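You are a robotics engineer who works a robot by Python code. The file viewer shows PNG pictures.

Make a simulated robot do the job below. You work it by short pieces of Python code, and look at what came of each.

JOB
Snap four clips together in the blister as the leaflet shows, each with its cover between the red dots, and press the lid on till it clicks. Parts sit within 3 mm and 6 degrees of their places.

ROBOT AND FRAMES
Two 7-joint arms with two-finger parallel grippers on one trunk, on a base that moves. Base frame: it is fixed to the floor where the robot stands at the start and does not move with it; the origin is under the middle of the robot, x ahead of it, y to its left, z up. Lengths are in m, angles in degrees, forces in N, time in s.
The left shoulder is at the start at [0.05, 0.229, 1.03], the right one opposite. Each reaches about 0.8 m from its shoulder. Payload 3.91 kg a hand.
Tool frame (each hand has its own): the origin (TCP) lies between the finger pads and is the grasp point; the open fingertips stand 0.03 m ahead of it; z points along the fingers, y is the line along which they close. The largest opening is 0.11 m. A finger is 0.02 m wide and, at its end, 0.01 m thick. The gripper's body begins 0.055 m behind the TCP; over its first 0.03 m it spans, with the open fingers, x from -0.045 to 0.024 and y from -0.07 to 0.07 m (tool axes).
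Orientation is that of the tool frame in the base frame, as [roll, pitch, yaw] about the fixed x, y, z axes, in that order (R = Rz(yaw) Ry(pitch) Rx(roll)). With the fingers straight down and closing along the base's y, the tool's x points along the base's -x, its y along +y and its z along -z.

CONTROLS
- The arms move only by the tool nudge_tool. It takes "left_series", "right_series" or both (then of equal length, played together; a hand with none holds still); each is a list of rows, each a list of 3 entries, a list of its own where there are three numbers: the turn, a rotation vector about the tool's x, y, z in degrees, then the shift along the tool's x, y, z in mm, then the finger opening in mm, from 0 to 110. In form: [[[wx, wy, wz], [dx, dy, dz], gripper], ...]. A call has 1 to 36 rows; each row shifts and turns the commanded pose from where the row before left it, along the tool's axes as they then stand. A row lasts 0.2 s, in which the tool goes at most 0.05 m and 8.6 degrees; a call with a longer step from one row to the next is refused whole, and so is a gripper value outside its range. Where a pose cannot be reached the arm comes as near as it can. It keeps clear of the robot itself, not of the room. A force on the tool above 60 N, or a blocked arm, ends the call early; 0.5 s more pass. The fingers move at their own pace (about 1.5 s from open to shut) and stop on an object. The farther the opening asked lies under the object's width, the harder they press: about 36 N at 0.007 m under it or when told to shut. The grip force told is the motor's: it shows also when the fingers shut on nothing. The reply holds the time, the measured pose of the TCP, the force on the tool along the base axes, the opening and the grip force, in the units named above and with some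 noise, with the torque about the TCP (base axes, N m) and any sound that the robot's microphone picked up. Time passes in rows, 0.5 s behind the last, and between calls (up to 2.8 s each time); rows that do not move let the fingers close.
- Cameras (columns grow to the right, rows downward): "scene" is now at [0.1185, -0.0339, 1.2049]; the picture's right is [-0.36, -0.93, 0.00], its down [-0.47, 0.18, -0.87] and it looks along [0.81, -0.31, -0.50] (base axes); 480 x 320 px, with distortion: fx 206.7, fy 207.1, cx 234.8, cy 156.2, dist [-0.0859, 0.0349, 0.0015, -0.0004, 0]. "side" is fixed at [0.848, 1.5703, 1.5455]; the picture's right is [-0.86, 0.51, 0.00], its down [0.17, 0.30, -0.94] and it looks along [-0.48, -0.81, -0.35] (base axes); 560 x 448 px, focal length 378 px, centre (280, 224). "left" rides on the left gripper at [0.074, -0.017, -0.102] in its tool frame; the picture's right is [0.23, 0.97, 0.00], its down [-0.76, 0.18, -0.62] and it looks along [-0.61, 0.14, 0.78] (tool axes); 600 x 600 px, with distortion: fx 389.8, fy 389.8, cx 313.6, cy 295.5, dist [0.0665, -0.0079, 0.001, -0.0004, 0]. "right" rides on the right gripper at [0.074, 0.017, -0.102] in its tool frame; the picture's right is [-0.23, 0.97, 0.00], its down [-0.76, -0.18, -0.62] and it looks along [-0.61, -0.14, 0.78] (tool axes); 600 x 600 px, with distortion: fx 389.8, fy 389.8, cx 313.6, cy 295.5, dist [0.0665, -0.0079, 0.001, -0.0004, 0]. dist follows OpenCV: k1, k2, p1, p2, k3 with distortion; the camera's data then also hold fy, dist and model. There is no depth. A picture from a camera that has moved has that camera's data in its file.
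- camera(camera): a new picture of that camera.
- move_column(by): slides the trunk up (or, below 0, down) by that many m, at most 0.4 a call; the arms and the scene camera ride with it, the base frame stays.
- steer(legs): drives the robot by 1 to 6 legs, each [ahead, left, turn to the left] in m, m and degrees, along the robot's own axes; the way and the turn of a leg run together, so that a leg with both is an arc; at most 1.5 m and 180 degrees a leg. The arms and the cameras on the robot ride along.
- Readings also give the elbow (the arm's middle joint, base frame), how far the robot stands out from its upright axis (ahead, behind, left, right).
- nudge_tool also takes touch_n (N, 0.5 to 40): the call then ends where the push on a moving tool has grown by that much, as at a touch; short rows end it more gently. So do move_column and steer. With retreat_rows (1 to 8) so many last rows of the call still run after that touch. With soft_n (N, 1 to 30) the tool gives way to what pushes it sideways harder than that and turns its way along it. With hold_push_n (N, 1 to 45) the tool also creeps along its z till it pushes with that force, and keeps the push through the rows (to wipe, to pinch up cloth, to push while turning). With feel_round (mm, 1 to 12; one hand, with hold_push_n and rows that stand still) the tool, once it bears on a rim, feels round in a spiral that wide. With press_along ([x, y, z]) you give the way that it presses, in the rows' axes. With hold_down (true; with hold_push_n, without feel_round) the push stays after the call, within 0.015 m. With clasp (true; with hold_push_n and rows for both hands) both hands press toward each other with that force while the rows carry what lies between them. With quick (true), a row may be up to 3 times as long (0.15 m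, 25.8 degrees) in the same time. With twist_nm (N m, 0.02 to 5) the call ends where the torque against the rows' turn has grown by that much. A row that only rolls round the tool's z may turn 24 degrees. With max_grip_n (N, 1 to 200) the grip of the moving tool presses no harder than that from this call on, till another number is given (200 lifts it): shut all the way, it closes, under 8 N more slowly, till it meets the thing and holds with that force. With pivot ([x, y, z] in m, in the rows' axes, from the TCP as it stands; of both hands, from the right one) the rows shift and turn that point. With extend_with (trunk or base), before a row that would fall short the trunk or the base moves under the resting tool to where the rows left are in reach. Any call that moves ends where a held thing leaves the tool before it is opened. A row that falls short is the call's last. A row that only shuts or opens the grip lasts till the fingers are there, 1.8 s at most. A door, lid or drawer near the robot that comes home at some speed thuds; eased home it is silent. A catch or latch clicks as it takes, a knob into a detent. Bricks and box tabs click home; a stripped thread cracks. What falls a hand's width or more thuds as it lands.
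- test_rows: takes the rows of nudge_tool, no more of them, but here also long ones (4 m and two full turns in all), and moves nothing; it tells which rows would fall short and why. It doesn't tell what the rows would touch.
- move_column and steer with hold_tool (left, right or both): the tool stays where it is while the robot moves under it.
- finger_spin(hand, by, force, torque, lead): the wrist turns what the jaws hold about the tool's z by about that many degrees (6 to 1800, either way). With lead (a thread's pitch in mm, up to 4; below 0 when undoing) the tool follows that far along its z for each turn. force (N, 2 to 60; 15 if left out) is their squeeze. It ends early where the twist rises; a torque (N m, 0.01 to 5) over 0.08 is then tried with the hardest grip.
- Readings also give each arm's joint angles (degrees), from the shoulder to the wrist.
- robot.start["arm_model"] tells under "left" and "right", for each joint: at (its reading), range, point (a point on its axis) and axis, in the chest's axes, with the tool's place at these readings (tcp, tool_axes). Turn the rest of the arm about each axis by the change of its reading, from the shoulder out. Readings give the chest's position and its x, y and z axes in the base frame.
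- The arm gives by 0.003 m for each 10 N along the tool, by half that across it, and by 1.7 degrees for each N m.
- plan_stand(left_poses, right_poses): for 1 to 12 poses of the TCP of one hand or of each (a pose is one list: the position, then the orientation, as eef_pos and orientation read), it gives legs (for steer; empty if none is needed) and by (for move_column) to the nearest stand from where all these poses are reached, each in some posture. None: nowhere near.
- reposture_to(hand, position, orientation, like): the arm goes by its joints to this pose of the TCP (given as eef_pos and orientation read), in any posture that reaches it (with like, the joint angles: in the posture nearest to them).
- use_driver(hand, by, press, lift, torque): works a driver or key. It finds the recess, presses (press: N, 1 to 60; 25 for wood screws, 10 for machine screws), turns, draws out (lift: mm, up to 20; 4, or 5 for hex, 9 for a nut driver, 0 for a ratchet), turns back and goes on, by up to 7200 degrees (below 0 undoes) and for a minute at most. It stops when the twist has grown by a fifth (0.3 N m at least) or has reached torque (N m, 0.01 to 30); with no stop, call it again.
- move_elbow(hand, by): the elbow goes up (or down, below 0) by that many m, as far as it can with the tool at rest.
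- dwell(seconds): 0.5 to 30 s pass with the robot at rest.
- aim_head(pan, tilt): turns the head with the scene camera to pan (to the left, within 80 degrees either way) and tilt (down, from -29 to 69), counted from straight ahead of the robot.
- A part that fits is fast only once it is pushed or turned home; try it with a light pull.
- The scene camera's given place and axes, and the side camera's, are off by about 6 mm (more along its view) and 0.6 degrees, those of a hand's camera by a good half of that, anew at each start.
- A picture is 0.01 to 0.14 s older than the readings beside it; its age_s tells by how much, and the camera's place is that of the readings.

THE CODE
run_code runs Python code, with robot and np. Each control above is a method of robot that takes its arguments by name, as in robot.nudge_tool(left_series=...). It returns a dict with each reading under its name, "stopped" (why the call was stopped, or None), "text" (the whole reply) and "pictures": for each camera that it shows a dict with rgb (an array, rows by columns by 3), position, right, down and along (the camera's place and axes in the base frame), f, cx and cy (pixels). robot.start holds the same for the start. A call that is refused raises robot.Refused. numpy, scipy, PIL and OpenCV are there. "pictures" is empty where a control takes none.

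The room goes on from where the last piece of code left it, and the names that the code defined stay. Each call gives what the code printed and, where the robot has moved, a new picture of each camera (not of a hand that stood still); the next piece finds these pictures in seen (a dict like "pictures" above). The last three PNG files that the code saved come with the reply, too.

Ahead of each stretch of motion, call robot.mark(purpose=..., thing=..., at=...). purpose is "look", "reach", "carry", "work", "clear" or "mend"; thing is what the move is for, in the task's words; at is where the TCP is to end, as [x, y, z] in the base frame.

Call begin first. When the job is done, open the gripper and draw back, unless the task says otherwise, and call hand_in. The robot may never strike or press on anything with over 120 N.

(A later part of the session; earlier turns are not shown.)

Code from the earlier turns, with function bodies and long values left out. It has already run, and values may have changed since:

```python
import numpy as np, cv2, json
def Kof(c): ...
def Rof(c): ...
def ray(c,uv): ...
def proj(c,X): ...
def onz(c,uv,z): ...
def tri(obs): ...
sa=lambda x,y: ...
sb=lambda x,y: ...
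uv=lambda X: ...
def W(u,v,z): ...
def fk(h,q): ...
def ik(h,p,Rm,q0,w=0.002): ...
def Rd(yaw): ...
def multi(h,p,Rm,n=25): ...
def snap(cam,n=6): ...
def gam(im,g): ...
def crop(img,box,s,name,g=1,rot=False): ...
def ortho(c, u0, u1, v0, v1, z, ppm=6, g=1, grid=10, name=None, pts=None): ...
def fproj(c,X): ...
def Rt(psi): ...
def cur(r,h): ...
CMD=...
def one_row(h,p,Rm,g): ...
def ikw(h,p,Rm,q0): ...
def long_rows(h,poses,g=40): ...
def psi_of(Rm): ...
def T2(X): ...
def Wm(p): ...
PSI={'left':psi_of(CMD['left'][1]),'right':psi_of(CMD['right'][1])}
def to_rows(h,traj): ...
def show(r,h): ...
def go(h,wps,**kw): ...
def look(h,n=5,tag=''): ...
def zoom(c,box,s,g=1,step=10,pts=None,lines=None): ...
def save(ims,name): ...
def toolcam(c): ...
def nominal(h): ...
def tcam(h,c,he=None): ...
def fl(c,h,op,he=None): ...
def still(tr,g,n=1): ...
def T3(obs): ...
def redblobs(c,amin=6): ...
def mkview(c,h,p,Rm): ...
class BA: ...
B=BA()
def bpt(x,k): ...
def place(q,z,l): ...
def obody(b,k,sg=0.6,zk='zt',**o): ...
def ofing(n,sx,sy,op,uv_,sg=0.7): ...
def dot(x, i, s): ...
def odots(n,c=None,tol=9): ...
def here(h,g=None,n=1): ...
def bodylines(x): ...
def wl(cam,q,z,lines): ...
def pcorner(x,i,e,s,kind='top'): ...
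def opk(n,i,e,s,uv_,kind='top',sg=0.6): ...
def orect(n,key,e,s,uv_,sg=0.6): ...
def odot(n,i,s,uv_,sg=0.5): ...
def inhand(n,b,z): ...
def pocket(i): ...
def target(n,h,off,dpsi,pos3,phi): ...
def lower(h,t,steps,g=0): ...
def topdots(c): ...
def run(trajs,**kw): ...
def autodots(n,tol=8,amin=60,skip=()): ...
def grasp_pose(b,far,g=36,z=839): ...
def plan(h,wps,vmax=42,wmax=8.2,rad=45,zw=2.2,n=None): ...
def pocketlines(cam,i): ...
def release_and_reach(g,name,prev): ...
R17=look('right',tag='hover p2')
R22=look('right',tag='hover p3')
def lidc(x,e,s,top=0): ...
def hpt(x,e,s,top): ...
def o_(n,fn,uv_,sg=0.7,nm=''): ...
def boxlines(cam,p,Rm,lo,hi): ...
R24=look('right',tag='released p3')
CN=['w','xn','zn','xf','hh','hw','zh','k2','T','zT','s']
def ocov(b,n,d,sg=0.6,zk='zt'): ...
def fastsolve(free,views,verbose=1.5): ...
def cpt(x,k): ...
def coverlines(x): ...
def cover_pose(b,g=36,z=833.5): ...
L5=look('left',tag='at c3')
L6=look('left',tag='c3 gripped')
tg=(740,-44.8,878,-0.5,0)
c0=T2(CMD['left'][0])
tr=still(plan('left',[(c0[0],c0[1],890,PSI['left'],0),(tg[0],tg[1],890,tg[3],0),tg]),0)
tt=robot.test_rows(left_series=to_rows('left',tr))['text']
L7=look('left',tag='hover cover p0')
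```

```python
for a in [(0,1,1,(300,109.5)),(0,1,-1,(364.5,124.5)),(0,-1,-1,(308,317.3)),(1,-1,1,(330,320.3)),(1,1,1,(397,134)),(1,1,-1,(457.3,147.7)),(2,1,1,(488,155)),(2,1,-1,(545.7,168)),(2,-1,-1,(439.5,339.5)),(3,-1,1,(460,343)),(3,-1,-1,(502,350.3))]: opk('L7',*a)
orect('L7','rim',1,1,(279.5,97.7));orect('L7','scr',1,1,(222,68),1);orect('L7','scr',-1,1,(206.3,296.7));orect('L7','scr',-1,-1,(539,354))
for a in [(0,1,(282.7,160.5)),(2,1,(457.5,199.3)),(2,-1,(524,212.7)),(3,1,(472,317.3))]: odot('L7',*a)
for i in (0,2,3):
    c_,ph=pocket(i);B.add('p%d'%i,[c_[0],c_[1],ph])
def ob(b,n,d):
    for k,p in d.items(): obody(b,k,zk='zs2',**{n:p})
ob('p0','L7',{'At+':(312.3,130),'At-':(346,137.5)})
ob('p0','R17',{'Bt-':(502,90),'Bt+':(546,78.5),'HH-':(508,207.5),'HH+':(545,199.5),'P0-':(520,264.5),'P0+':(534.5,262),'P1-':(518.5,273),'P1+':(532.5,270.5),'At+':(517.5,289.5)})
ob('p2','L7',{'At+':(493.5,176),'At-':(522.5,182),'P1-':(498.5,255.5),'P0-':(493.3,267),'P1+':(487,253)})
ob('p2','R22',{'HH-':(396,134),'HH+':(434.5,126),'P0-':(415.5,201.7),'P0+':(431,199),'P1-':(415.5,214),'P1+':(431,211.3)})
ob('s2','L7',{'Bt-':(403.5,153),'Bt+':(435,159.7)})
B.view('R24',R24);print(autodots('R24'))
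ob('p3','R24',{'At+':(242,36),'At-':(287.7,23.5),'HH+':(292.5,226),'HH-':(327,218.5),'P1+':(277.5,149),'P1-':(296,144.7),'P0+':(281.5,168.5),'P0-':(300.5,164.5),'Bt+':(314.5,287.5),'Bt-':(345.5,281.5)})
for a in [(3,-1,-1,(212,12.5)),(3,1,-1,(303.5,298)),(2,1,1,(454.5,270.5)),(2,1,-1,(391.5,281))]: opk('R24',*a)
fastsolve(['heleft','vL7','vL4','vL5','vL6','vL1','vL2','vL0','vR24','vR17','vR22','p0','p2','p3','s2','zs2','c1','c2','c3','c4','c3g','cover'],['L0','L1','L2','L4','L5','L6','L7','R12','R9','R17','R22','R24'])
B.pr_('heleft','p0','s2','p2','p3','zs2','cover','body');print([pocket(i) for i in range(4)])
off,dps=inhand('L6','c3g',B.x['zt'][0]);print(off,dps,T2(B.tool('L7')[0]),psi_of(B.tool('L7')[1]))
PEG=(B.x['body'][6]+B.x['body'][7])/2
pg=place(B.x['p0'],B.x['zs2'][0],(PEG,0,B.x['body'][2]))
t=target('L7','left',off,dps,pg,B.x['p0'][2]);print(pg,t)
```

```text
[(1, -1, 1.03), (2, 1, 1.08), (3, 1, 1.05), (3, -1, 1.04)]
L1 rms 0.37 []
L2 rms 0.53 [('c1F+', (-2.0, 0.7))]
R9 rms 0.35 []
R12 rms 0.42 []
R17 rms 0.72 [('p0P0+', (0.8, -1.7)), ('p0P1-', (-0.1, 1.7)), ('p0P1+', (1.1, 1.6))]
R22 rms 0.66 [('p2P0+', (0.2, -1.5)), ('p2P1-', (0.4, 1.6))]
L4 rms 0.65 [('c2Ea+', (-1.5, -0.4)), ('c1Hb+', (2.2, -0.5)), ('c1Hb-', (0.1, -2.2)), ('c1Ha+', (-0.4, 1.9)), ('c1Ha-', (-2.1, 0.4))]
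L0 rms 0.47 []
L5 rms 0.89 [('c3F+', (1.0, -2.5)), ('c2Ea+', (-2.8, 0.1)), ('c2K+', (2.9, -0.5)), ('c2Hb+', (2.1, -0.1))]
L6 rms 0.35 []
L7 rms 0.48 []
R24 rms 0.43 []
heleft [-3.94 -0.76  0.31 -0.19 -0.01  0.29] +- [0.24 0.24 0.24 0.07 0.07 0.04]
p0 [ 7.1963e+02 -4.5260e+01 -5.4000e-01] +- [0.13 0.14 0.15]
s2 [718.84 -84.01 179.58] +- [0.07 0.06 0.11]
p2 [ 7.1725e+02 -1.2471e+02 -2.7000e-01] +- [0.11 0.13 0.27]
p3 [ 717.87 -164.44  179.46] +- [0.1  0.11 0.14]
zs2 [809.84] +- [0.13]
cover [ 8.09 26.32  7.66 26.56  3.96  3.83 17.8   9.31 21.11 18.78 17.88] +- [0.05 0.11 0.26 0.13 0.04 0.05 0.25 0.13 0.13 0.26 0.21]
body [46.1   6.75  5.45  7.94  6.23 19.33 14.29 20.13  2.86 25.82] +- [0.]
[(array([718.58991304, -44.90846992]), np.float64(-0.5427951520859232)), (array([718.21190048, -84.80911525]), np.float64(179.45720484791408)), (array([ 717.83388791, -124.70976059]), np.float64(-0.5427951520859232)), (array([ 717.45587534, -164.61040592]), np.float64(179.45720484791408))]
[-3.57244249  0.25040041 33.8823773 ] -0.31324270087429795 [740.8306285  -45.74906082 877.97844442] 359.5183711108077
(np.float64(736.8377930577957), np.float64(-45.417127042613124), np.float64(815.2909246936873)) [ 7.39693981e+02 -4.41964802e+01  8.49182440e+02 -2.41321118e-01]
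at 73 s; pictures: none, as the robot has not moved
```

```python
TC=t.copy()
t1=t.copy();t1[2]=856
tr=still(lower('left',t1,[3,2,1.5]),0)
robot.mark(purpose="carry",thing="first clip cover",at=list(Wm(t1[:3])))
r=run({'left':tr},touch_n=4)
L8=look('left',tag='low cover p0');B.view('L8',L8)
print(autodots('L8'))
save([zoom(L8,(255,100,385,330),5,0.5),zoom(L8,(380,135,600,370),3.8,0.6)],'a.png')
```

```text
left t 74.5 pos [740.4 -44.2 855.1] psi 359.5 tilt [-0.1 -0.1] | cmd [739.7 -44.2 856. ] -0.24 | F [-0.2 -0.8  0.9] M [ 0.04 -0.    0.01] open 17.5 grip 20.4 q [84.4, 30.1, -94.7, 107.4, 83.3, -84.3, -102.9] stopped: None
   >> left joints allow a turn about the tool's z of: [70.0, -280.0]
[(2, 1, 1.03), (2, -1, 0.98), (3, 1, 1.07)]
at 75 s; pictures: scene, left, side, a.png
```

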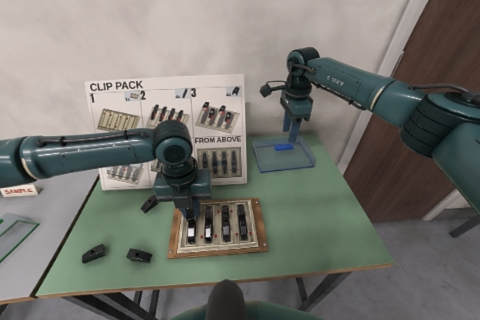

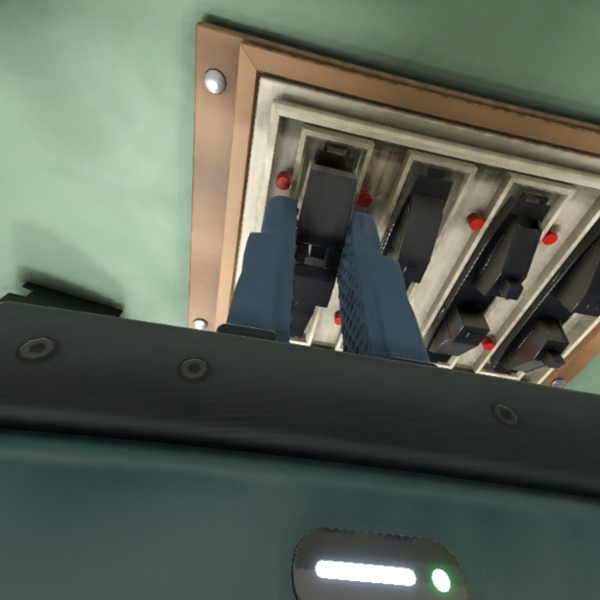

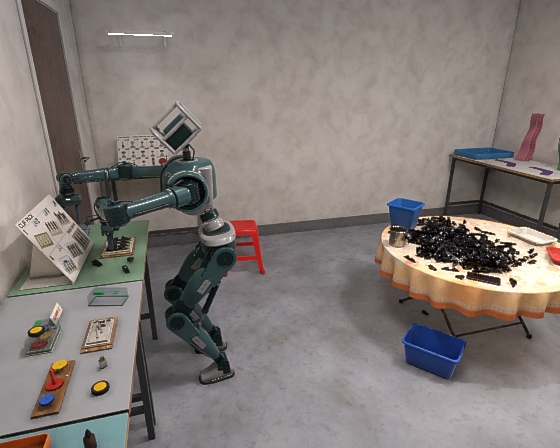

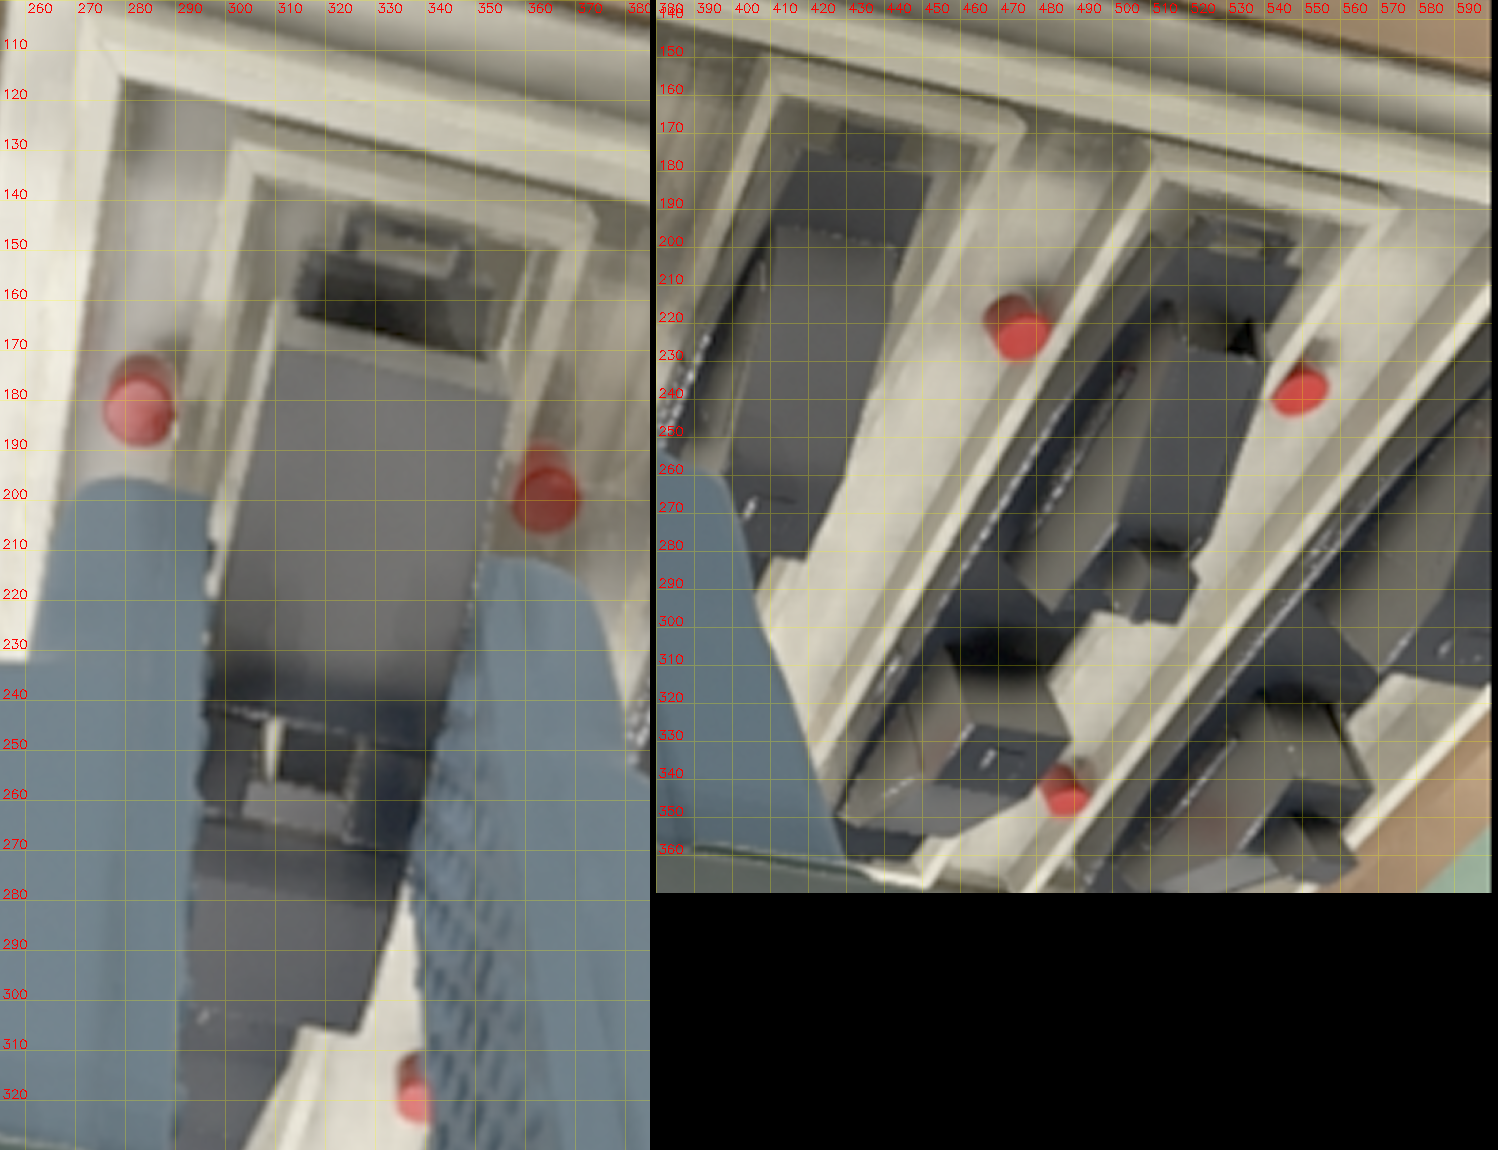

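```python
odot('L8',0,1,(282.7,182.3));odot('L8',0,-1,(364.3,200))
opk('L8',0,1,1,(301.3,128.3));opk('L8',0,1,-1,(374.7,144));opk('L8',1,1,-1,(477.3,168.3));opk('L8',2,1,-1,(575.5,189));orect('L8','rim',1,1,(279,115))
ob('p0','L8',{'At+':(315,151.5),'At-':(353.7,159)})
fastsolve(['vL8'],['L8'])
print(T2(B.tool('L8')[0]),psi_of(B.tool('L8')[1]))
t=target('L8','left',off,dps,pg,B.x['p0'][2]);print(t,TC)
save(zoom(L8,(285,230,345,280),16,0.45,lines=wl(B.cam('L8'),B.x['p0'],B.x['zs2'][0],bodylines(B.x))),'a.png')
```

```text
L8 rms 0.78 [('p0At+', (2.0, -1.9))]
[740.8586636  -44.45741651 855.60890243] 359.51701932749233
[ 7.39324847e+02 -4.48284562e+01  8.49555285e+02  1.87095470e-02] [ 7.39693981e+02 -4.41964802e+01  8.49182440e+02 -2.41321118e-01]
at 75 s; pictures: a.png
```

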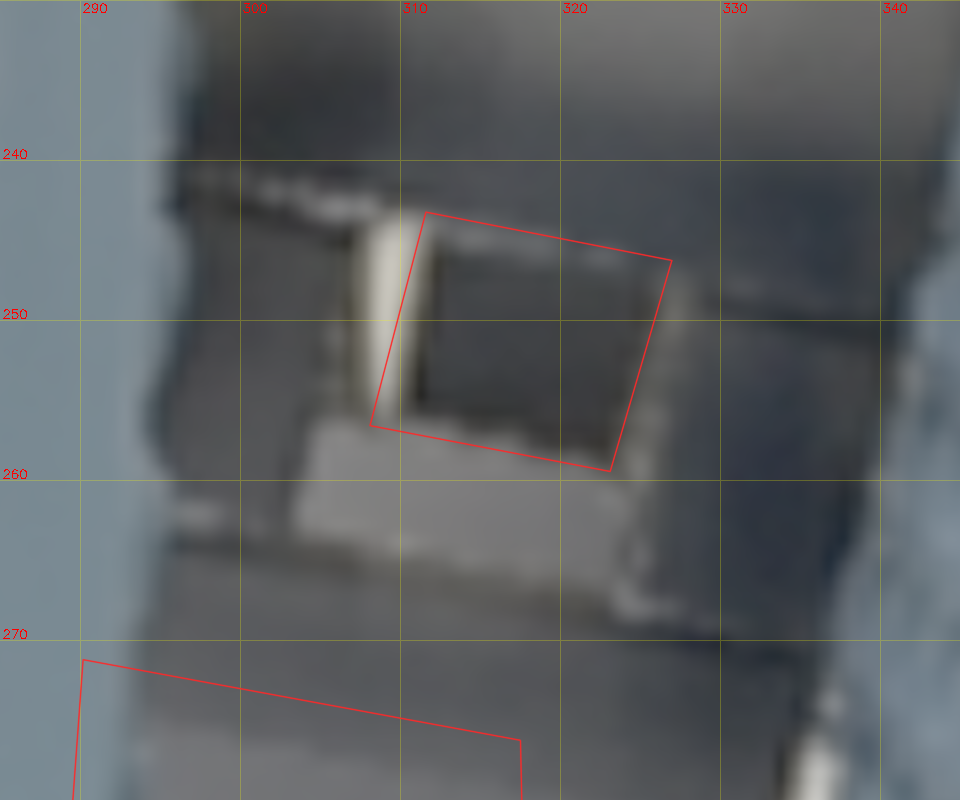

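```python
tp=np.array([739.4,-44.7,0,-0.1])
tr=np.array([[tp[0],tp[1],z,tp[3],0] for z in (855,853.5,852,850.8,849.6,848.4,847.2,846,845,844)])
robot.mark(purpose="work",thing="first clip cover",at=list(Wm((tp[0],tp[1],849.3))))
r=run({'left':tr},touch_n=15)
L9=look('left',tag='pressed p0');B.view('L9',L9)
print(autodots('L9'))
save([zoom(L9,(255,100,385,330),5,0.5),zoom(L9,(285,230,345,280),12,0.45)],'a.png')
```

```text
left t 77.3 pos [741.7 -44.6 850.1] psi 0.1 tilt [-0.1 -0. ] | cmd [741.7 -44.6 850.1] -0.1 | F [0.6 0.  3.1] M [0.03 0.04 0.01] open 17.5 grip 20.3 q [83.8, 29.8, -94.9, 107.1, 82.6, -84.0, -102.4] stopped: stopped in row 10 (left hand): the force on the tool changed by as much as was asked; the commanded pose now lies on the row's line, as far along as the tool got
   >> left joints allow a turn about the tool's z of: [70.0, -280.0]
   >> heard: snap
   >> stopped in row 10 (left hand): the force on the tool changed by as much as was asked; the commanded pose now lies on the row's line, as far along as the tool got
[(2, 1, 1.02), (2, -1, 1.07), (3, 1, 1.07)]
at 77 s; pictures: scene, left, side, a.png
```

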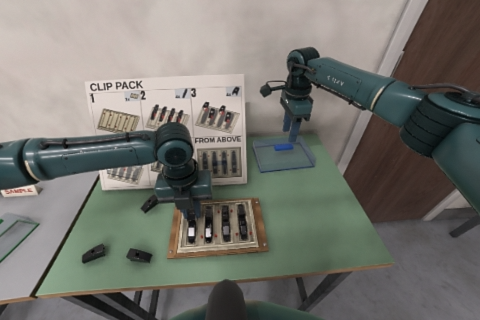

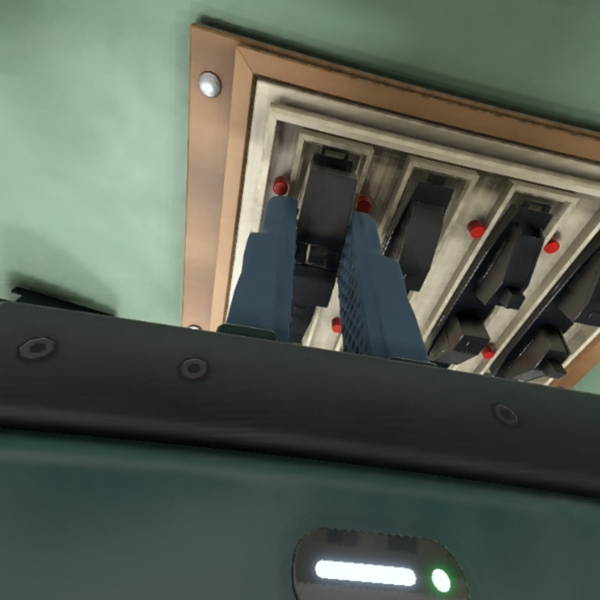

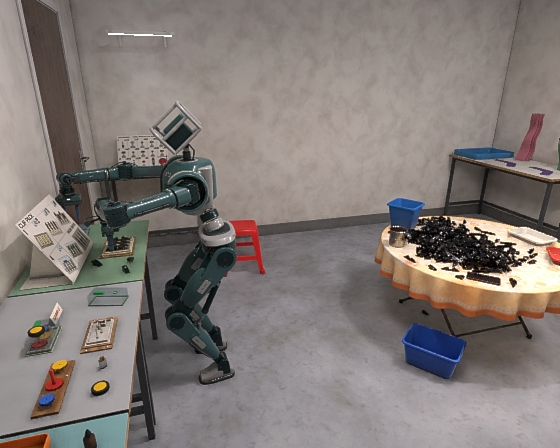

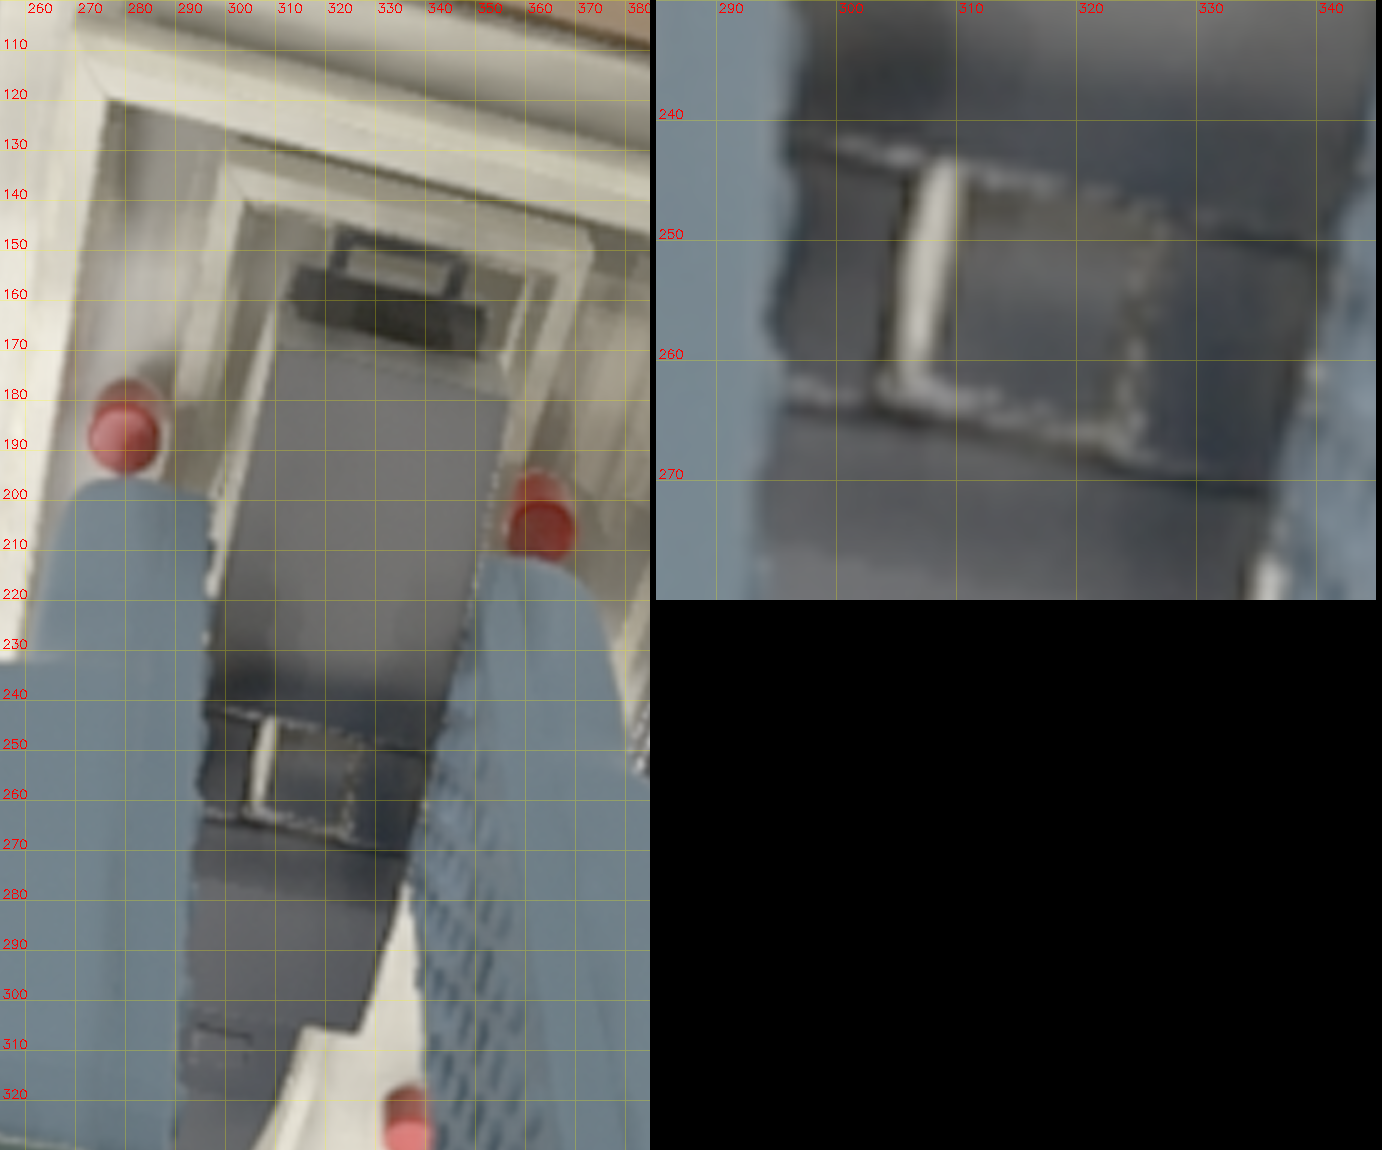

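```python
c0=T2(CMD['left'][0]);print(c0)
robot.mark(purpose="work",thing="first clip cover",at=list(Wm((c0[0],c0[1],c0[2]+3.5))))
r=run({'left':np.array([[c0[0],c0[1],c0[2]+d,PSI['left'],0] for d in (1.2,2.4,3.5,3.5)])},touch_n=7)
L10=look('left',tag='pull p0')
save([zoom(L9,(270,115,385,330),5,0.5),zoom(L10,(270,115,385,330),5,0.5)],'a.png')
```

```text
[739.4 -44.7 850.1]
left t 78.2 pos [739.7 -45.  852.9] psi 0.1 tilt [-0.1 -0.2] | cmd [739.4 -44.7 853.6] -0.1 | F [-0.3 -0.5  0.6] M [-0.02 -0.01  0.01] open 17.5 grip 20.9 q [84.0, 29.9, -94.7, 107.5, 82.9, -84.3, -102.2] stopped: None
   >> left joints allow a turn about the tool's z of: [70.0, -280.0]
at 78 s; pictures: scene, side, a.png
```

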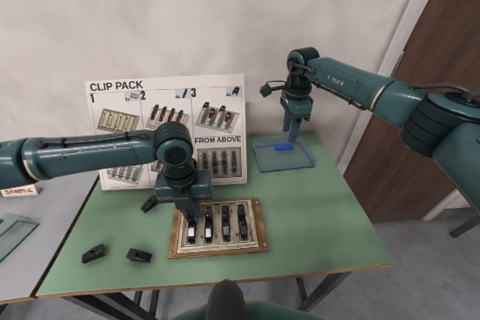

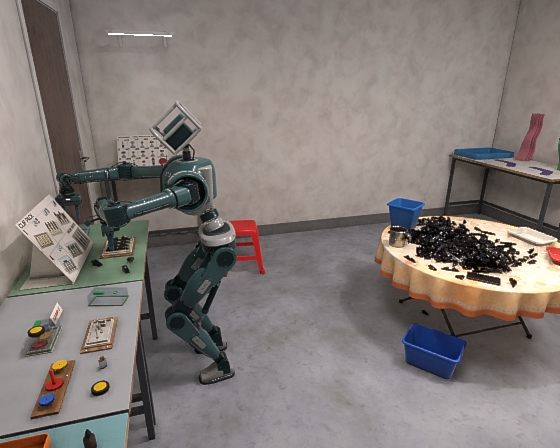

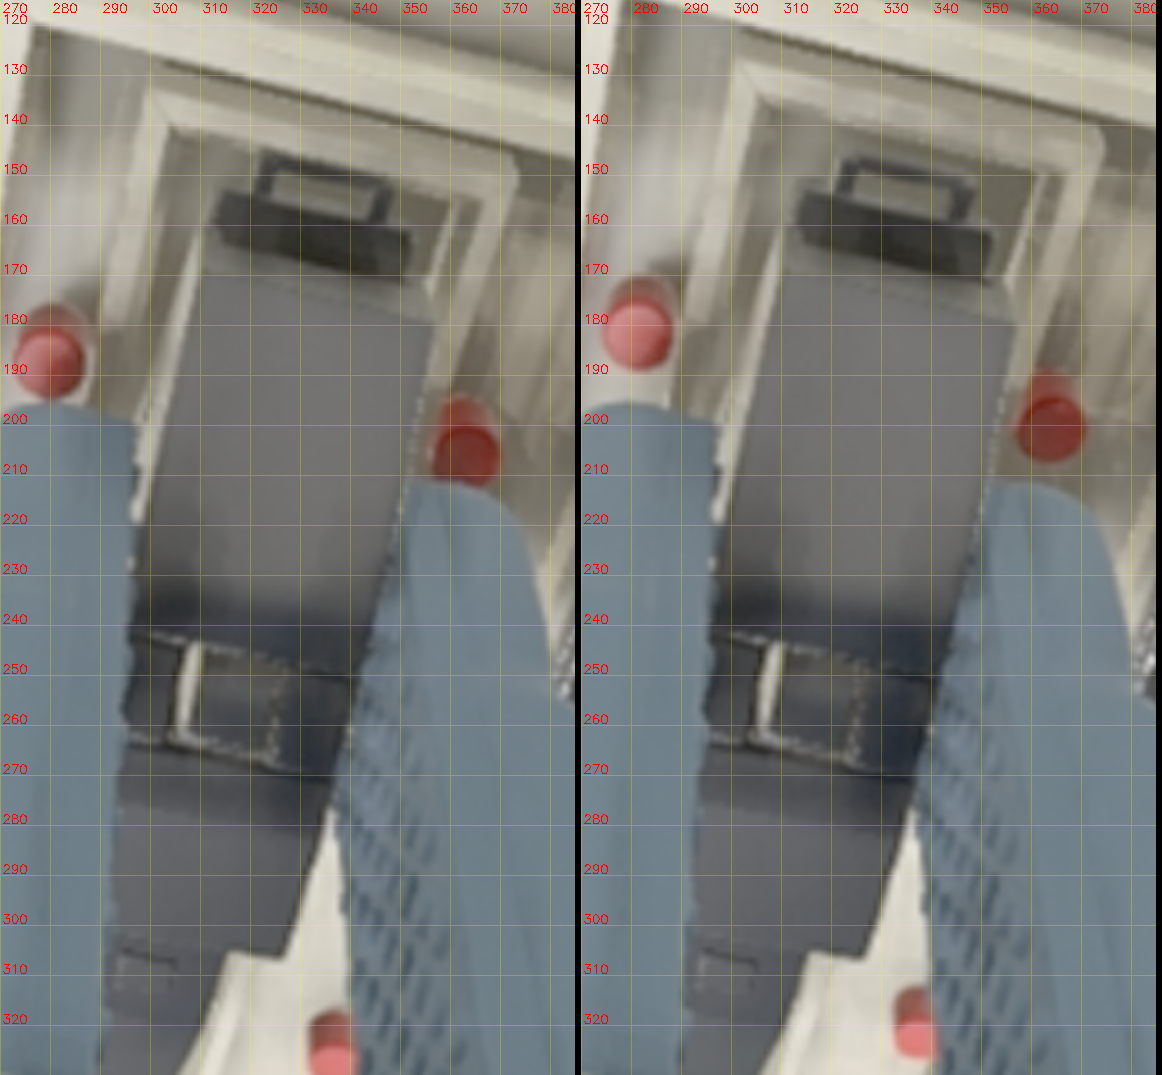

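```python
B.view('L10',L10);print(autodots('L10',skip=[(0,1),(0,-1)]))
odot('L10',0,1,(281,181.7));odot('L10',0,-1,(364,201));opk('L10',0,1,1,(300.3,127));opk('L10',0,1,-1,(375,143))
odot('L9',0,1,(279.7,188));odot('L9',0,-1,(363.3,206.3));opk('L9',0,1,1,(299,132.5));opk('L9',0,1,-1,(374,148.7))
fastsolve(['vL9','vL10'],['L9','L10'])
print(T2(B.tool('L9')[0]),T2(B.tool('L10')[0]),psi_of(B.tool('L10')[1]))
B.add('p0b',B.x['p0'].copy());ob('p0b','L9',{'At+':(314,153.3),'At-':(352.3,161.5)});B.pr['p0b']=(B.x['p0'].copy(),np.array([5,5,.3]))
fastsolve(['p0b'],['L9']);B.pr_('p0','p0b');print(pocket(0))
offb,dpb=inhand('L9','p0b',B.x['zs2'][0]);c_,ph=pocket(0)
t=target('L10','left',offb,dpb,(c_[0],c_[1],B.x['zs2'][0]),ph);print(offb,dpb,t)
```

```text
[(2, 1, 1.0), (2, -1, 1.04), (3, 1, 1.12)]
L9 rms 0.66 [('pk0+1-1top', (-0.3, 2.1))]
L10 rms 0.59 [('pk0+1-1top', (-0.5, 1.8))]
[741.10486479 -45.37746418 850.65834612] [739.79244536 -45.33472952 852.80341402] 0.08068369312041983
L9 rms 0.61 [('pk0+1-1top', (-0.3, 2.1))]
p0 [ 7.1963e+02 -4.5260e+01 -5.4000e-01] +- [0.]
p0b [ 7.2019e+02 -4.4960e+01 -4.5000e-01] +- [0.15 0.28 0.29]
(array([718.58991304, -44.90846992]), np.float64(-0.5427951520859232))
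[-20.88195317  -0.54162335  40.8370362 ] -0.5365311394909327 [ 7.39227297e+02 -4.47833597e+01  8.51396700e+02 -1.86947706e-01]
at 78 s; pictures: none, as the robot has not moved
```

```python
def set_release_reach(t,g,prev,name,zup=886):
    robot.mark(purpose="carry",thing=prev,at=list(Wm(t[:3])))
    c0=T2(CMD['left'][0])
    run({'left':np.array([[t[0],t[1],(c0[2]+t[2])/2,t[3],0],[t[0],t[1],t[2],t[3],0]])})
    robot.mark(purpose="clear",thing=prev,at=list(Wm(t[:3])))
    run({'left':here('left',25)})
    cR=look('left',tag='released '+prev)
    if g is None: return cR,None
    tr=plan('left',[(t[0],t[1],zup,t[3],25),(g[0],g[1],zup,g[3],36),g])
    tt=robot.test_rows(left_series=to_rows('left',tr))['text'];print(len(tr),tt); assert 'every row' in tt
    robot.mark(purpose="reach",thing=name,at=list(Wm(g[:3])))
    run({'left':tr})
    return cR,look('left',tag='at '+name)
g=cover_pose('c2');print(g)
L11,L12=set_release_reach((738.9,-44.7,850.3,-0.15),g,"first clip cover","second clip cover")
B.view('L12',L12)
save([zoom(L11,(255,115,385,345),5,0.5),zoom(L12,(255,140,385,330),5,0.45,lines=wl(B.cam('L12'),B.x['c2'],B.x['zt'][0],coverlines(B.x)))],'a.png')
```

```text
(np.float64(665.2100409883632), np.float64(173.68567715740977), 833.5, np.float64(110.85939849462763), 36)
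left t 78.9 pos [740.  -44.8 849.4] psi 0.1 tilt [-0.2 -0.1] | cmd [738.9 -44.7 850.3] -0.15 | F [0.5 0.9 2.1] M [ 0.01 -0.01 -0.01] open 17.5 grip 21.5 q [83.7, 29.9, -94.8, 107.3, 82.5, -84.0, -102.2] stopped: None
   >> left joints allow a turn about the tool's z of: [70.0, -280.0]
left t 79.4 pos [739.6 -46.2 849.4] psi 0.1 tilt [-0.1 -0.1] | cmd [738.9 -44.7 850.3] -0.15 | F [-0.7  0.3  0.6] M [0.   0.03 0.03] open 24.8 grip 0.0 q [83.7, 29.9, -94.9, 107.3, 82.4, -84.0, -102.2] stopped: None
   >> left_mean force: [0.2, 0.01, 0.79]
   >> right_mean force: [-0.14, 0.13, -0.27]
   >> left joints allow a turn about the tool's z of: [70.0, -280.0]
21 every row is in reach
left t 84.0 pos [664.5 172.7 832.5] psi 110.7 tilt [ 0.2 -0.1] | cmd [665.2 173.7 833.5] 110.86 | F [ 0.1 -0.6 -0.3] M [0.01 0.01 0.05] open 35.9 grip 0.0 q [75.9, 75.1, -93.0, 127.8, 76.9, -79.1, -15.7] stopped: None
   >> left joints allow a turn about the tool's z of: [150.0, -180.0]
at 84 s; pictures: scene, left, side, a.png
```

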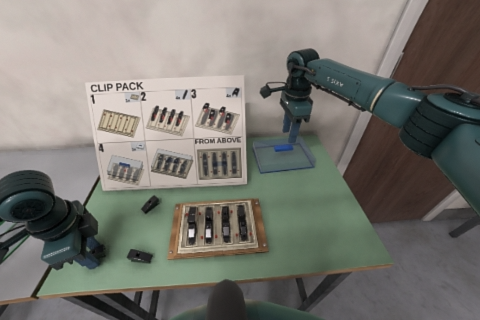

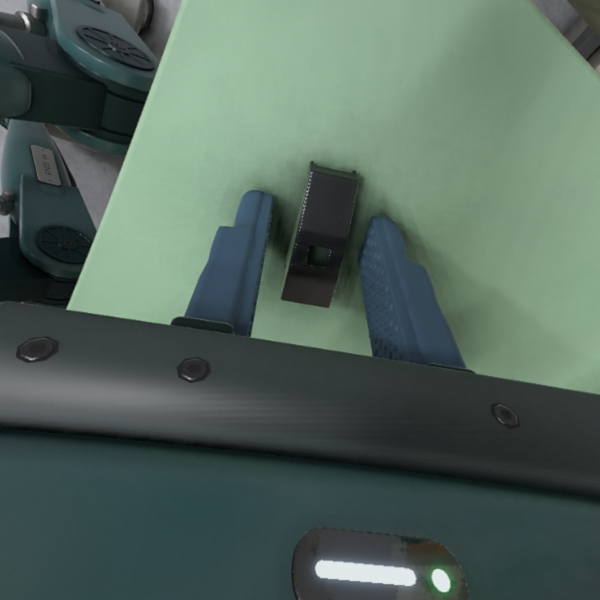

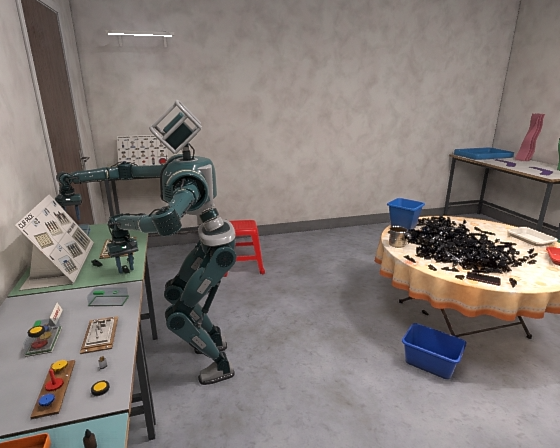

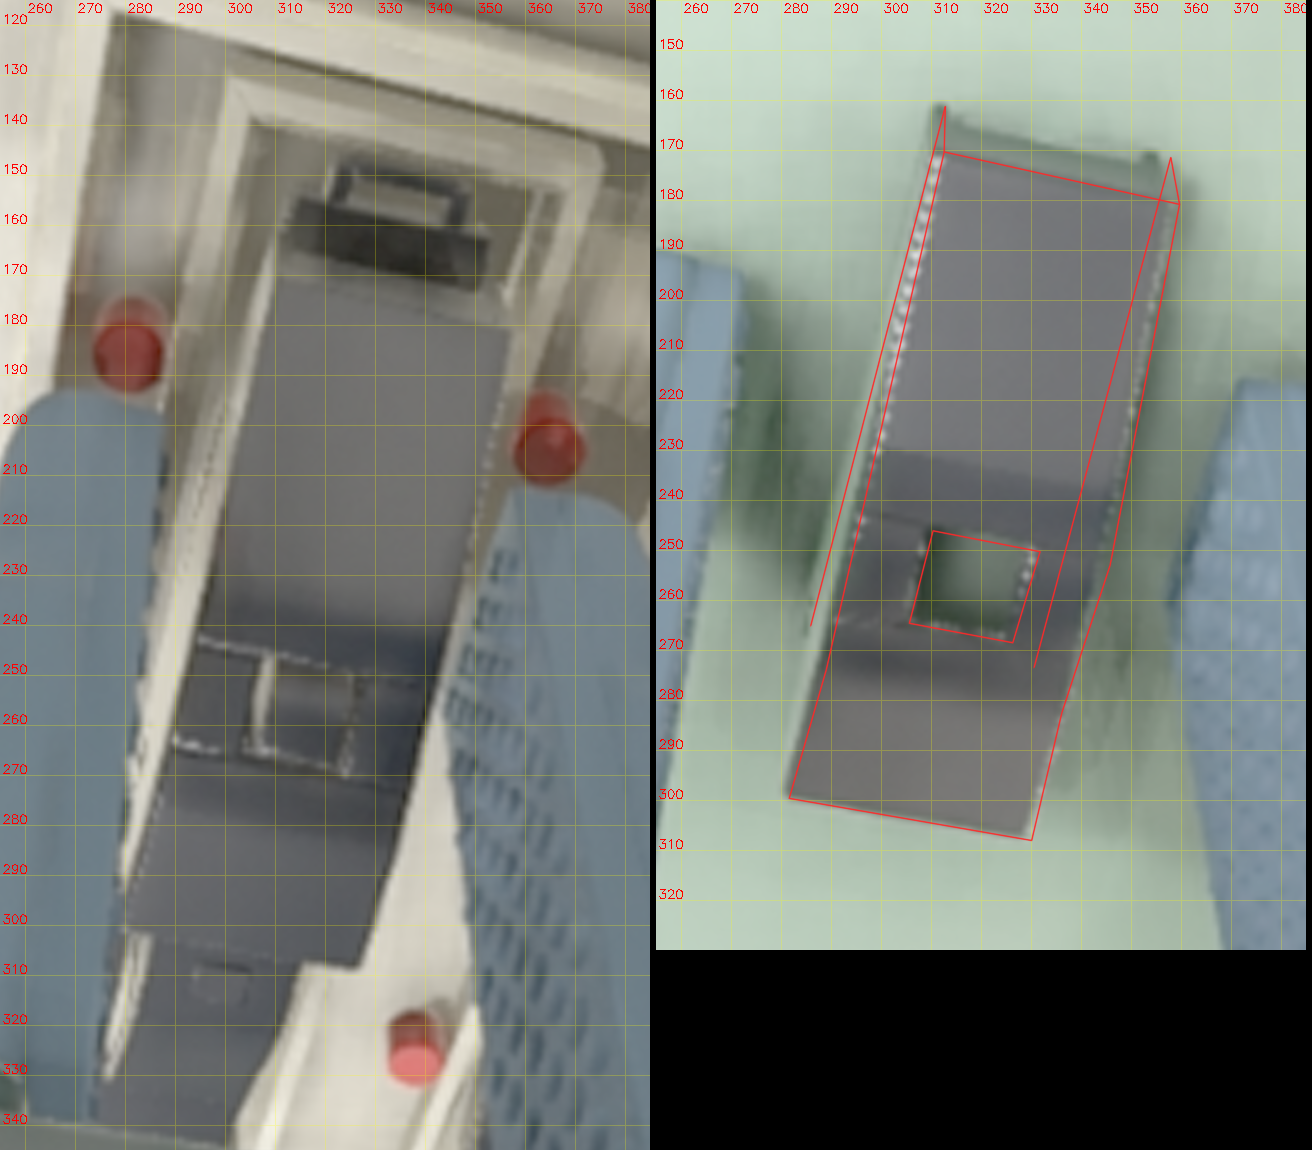

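```python
def grip_and_carry(pb,name,psi,dcmd):
    r=run({'left':here('left',0)},max_grip_n=24)
    cG=look('left',tag=name+' gripped')
    assert 0.016<r['left_opening']<0.019
    pg=place(B.x[pb],0,(PEG+3.6,0,0))
    tg=(pg[0]+dcmd[0],pg[1]+dcmd[1],867,psi,0)
    c0=T2(CMD['left'][0])
    tr=still(plan('left',[(c0[0],c0[1],892,PSI['left'],0),(tg[0],tg[1],892,tg[3],0),tg]),0)
    tt=robot.test_rows(left_series=to_rows('left',tr))['text'];print(len(tr),tt); assert 'every row' in tt
    robot.mark(purpose="carry",thing=name,at=list(Wm(tg[:3])))
    run({'left':tr})
    return cG,look('left',tag=name+' hover')
L13,L14=grip_and_carry('p2',"second clip cover",0.0,(-0.9,0.6))
B.view('L13',L13);B.view('L14',L14)
print(autodots('L14'));fastsolve(['vL14'],['L14']);print(T2(B.tool('L14')[0]),psi_of(B.tool('L14')[1]))
save([zoom(L13,(280,150,370,320),6,0.45),zoom(L14,(265,100,385,320),5.5,0.5)],'a.png')
save(zoom(L14,(60,30,540,370),3,0.7,step=20,lines=sum([pocketlines(B.cam('L14'),i) for i in range(4)],[])),'b.png')
```

```text
left t 85.2 pos [664.5 172.7 832.5] psi 111.1 tilt [ 0.2 -0.1] | cmd [665.2 173.7 833.5] 110.86 | F [-0.3 -0.6 -0.5] M [-0.03  0.02  0.01] open 17.9 grip 20.6 q [75.8, 75.1, -93.0, 127.8, 76.9, -79.1, -15.3] stopped: None
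   >> left_mean force: [-0.12, 0.08, 0.02]
   >> right_mean force: [0.28, -0.09, -0.36]
   >> left joints allow a turn about the tool's z of: [150.0, -180.0]
21 every row is in reach
left t 89.6 pos [ 736.9 -124.6  867.1] psi 0.2 tilt [0.2 0. ] | cmd [ 737.2 -124.2  867. ] 0.0 | F [ 0.1  0.2 -1.1] M [-0.02 -0.   -0.01] open 17.9 grip 20.3 q [85.7, 15.7, -93.6, 99.4, 85.0, -86.1, -96.2] stopped: None
   >> left joints allow a turn about the tool's z of: [70.0, -270.0]
[(2, 1, 0.86), (2, -1, 1.07)]
L14 rms 0.37 []
[ 737.56888771 -124.4797366   867.208138  ] 0.1383436959703186
at 90 s; pictures: scene, left, side, a.png, b.png
```

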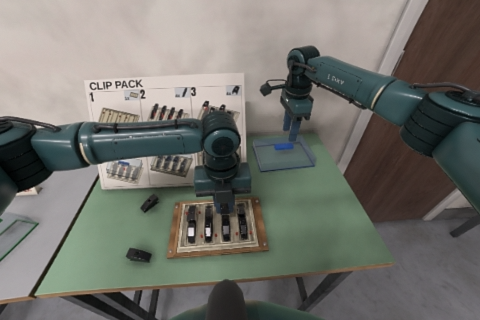

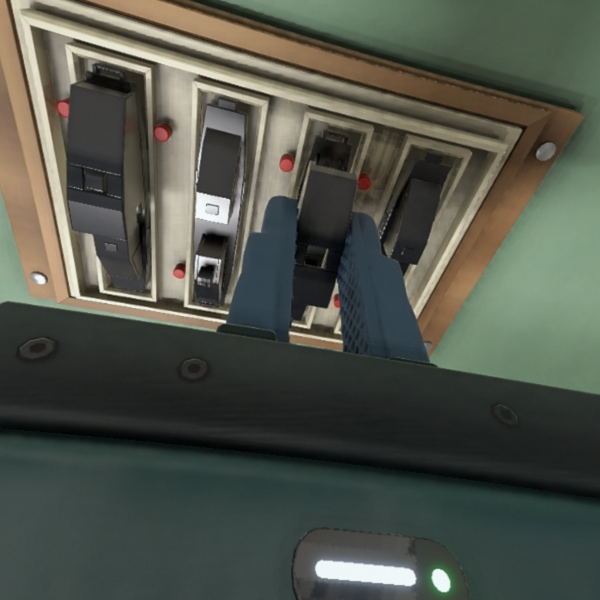

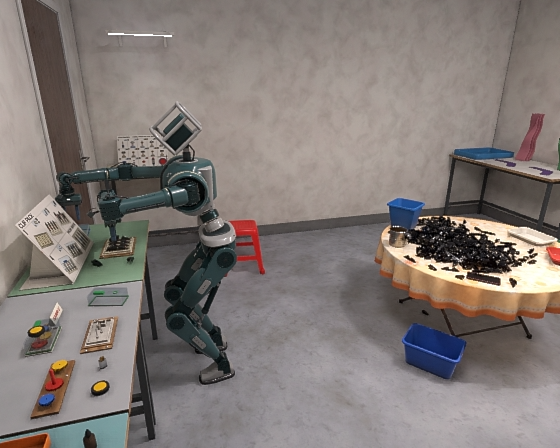

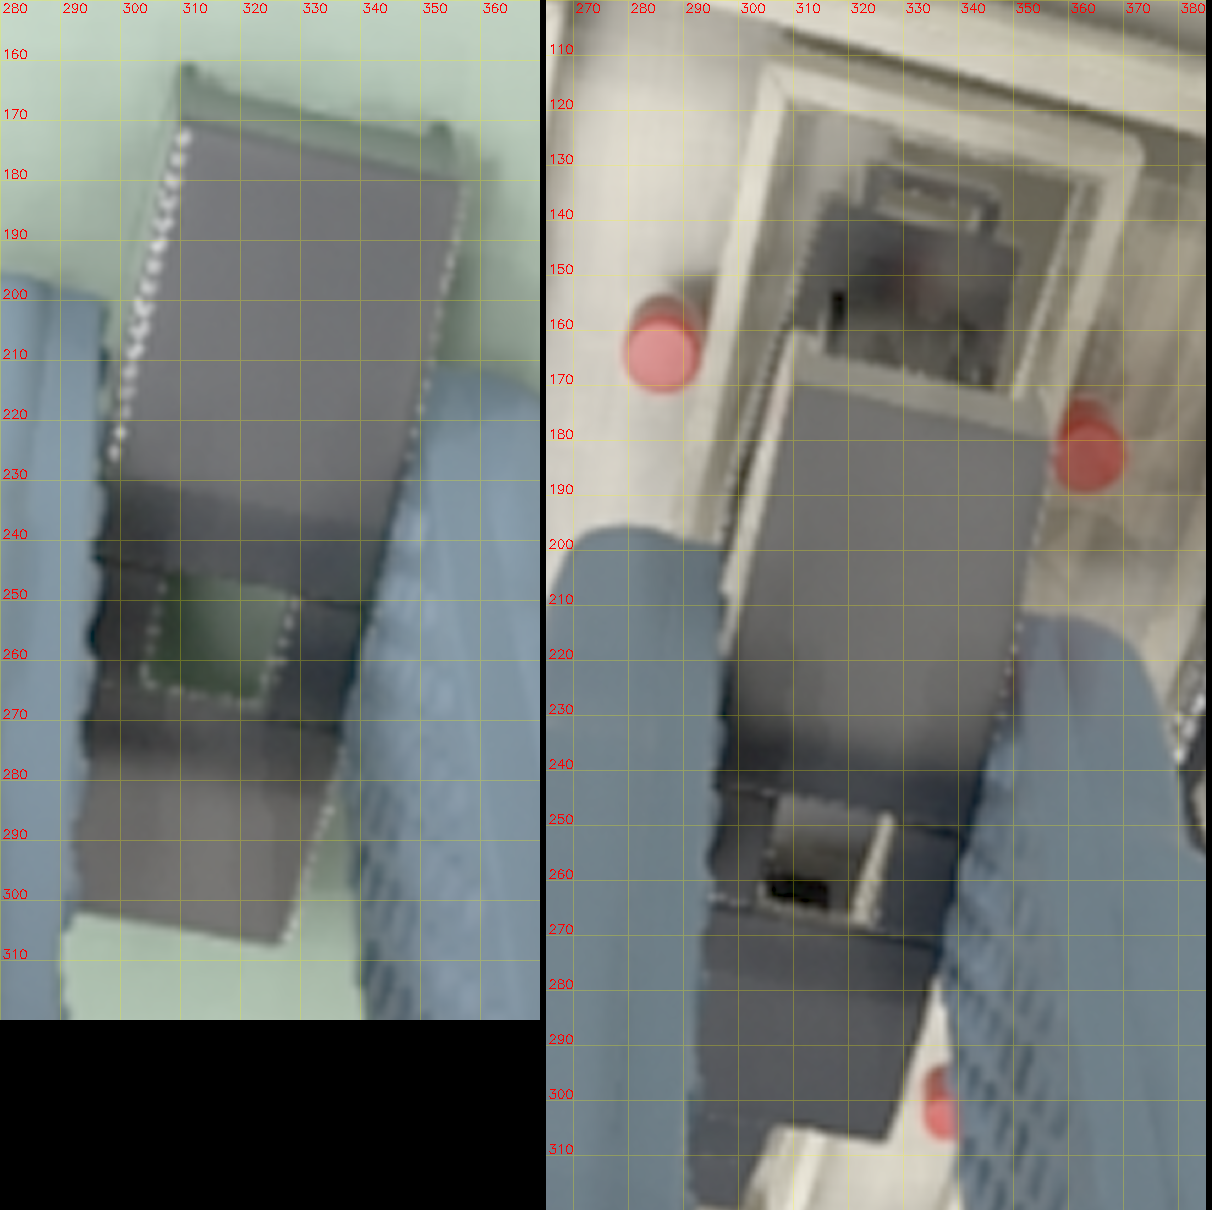

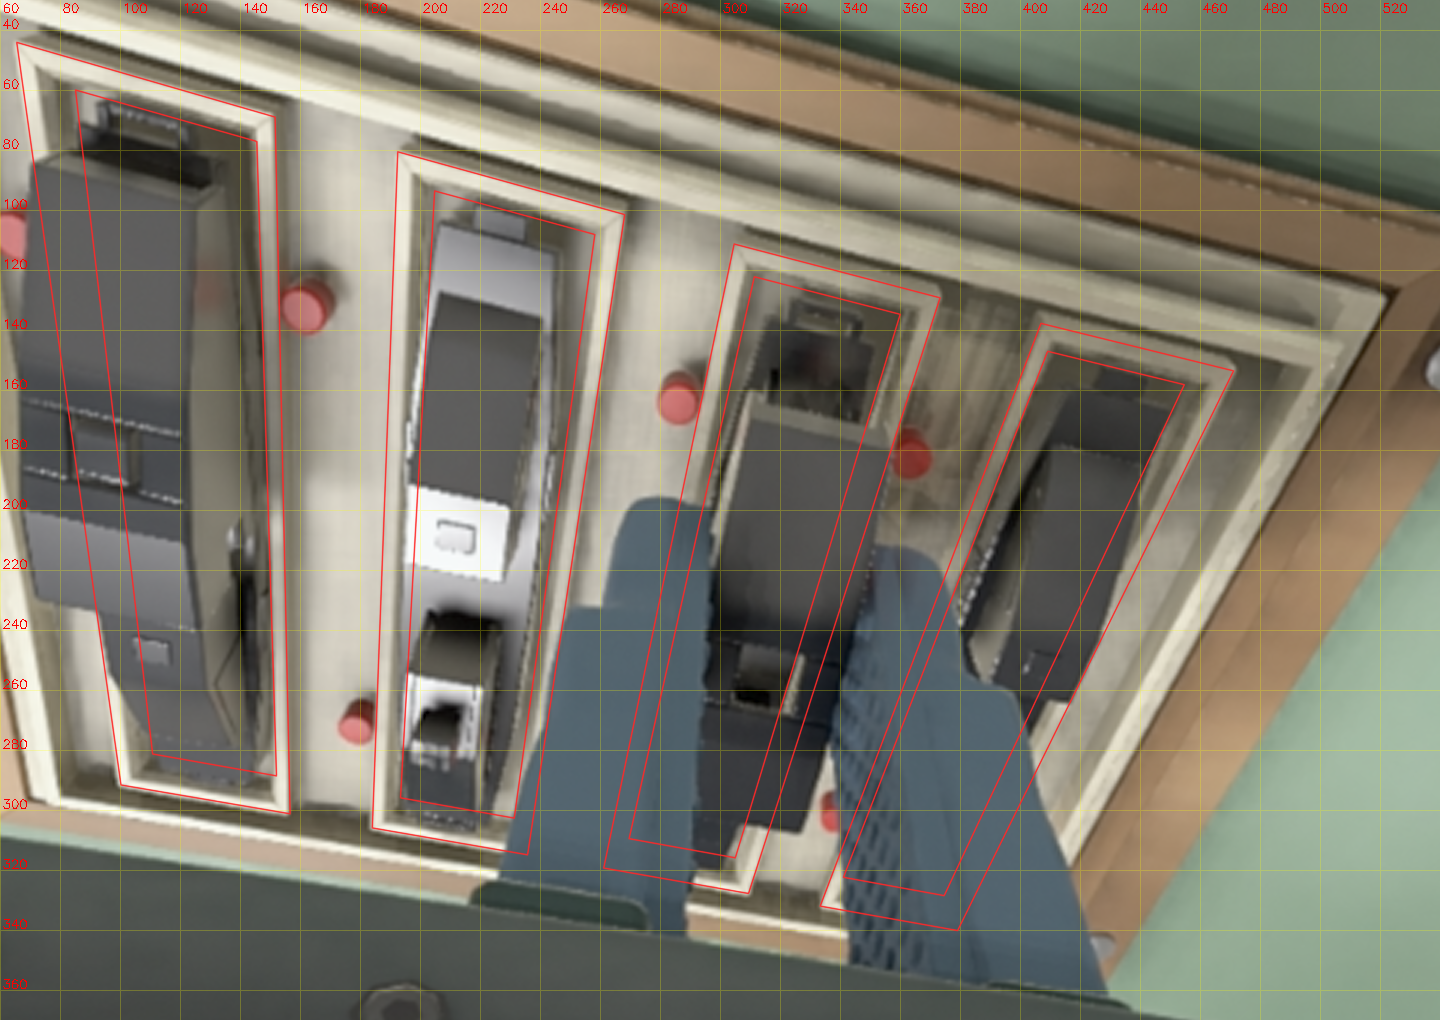

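```python
odot('L14',0,-1,(161.3,133));odot('L14',1,1,(178.7,272.5))
for a in [(0,1,1,(65.5,44)),(0,-1,-1,(157,301.5)),(1,1,1,(192.3,80.5)),(1,1,-1,(268.5,101.5)),(2,1,1,(304.5,111.5)),(2,1,-1,(374,128)),(3,1,-1,(471,153.5)),(2,-1,-1,(309.5,327.5))]: opk('L14',*a)
ob('p2','L14',{'At+':(315.5,136.7),'At-':(351,144.5)})
fastsolve(['vL14','p2'],['L14','L7','R22']);B.pr_('p2')
print(T2(B.tool('L14')[0]),psi_of(B.tool('L14')[1]))
off2=off+np.array([-0.15,0,0])
pg=place(B.x['p2'],B.x['zs2'][0],(PEG,0,B.x['body'][2]))
t=target('L14','left',off2,dps,pg,B.x['p2'][2]);print(pg,t)
```

```text
R22 rms 0.67 [('p2P0+', (0.2, -1.5)), ('p2P1-', (0.5, 1.6))]
L7 rms 0.48 []
L14 rms 0.42 []
p2 [ 7.1726e+02 -1.2473e+02 -1.4000e-01] +- [0.08 0.09 0.2 ]
[ 737.50541787 -124.48120142  867.20066897] 0.13134676931453124
(np.float64(734.4710705396761), np.float64(-124.76661951667907), np.float64(815.2909246936873)) [ 7.37862007e+02 -1.24319026e+02  8.48971930e+02  4.57172531e-02]
at 90 s; pictures: none, as the robot has not moved
```

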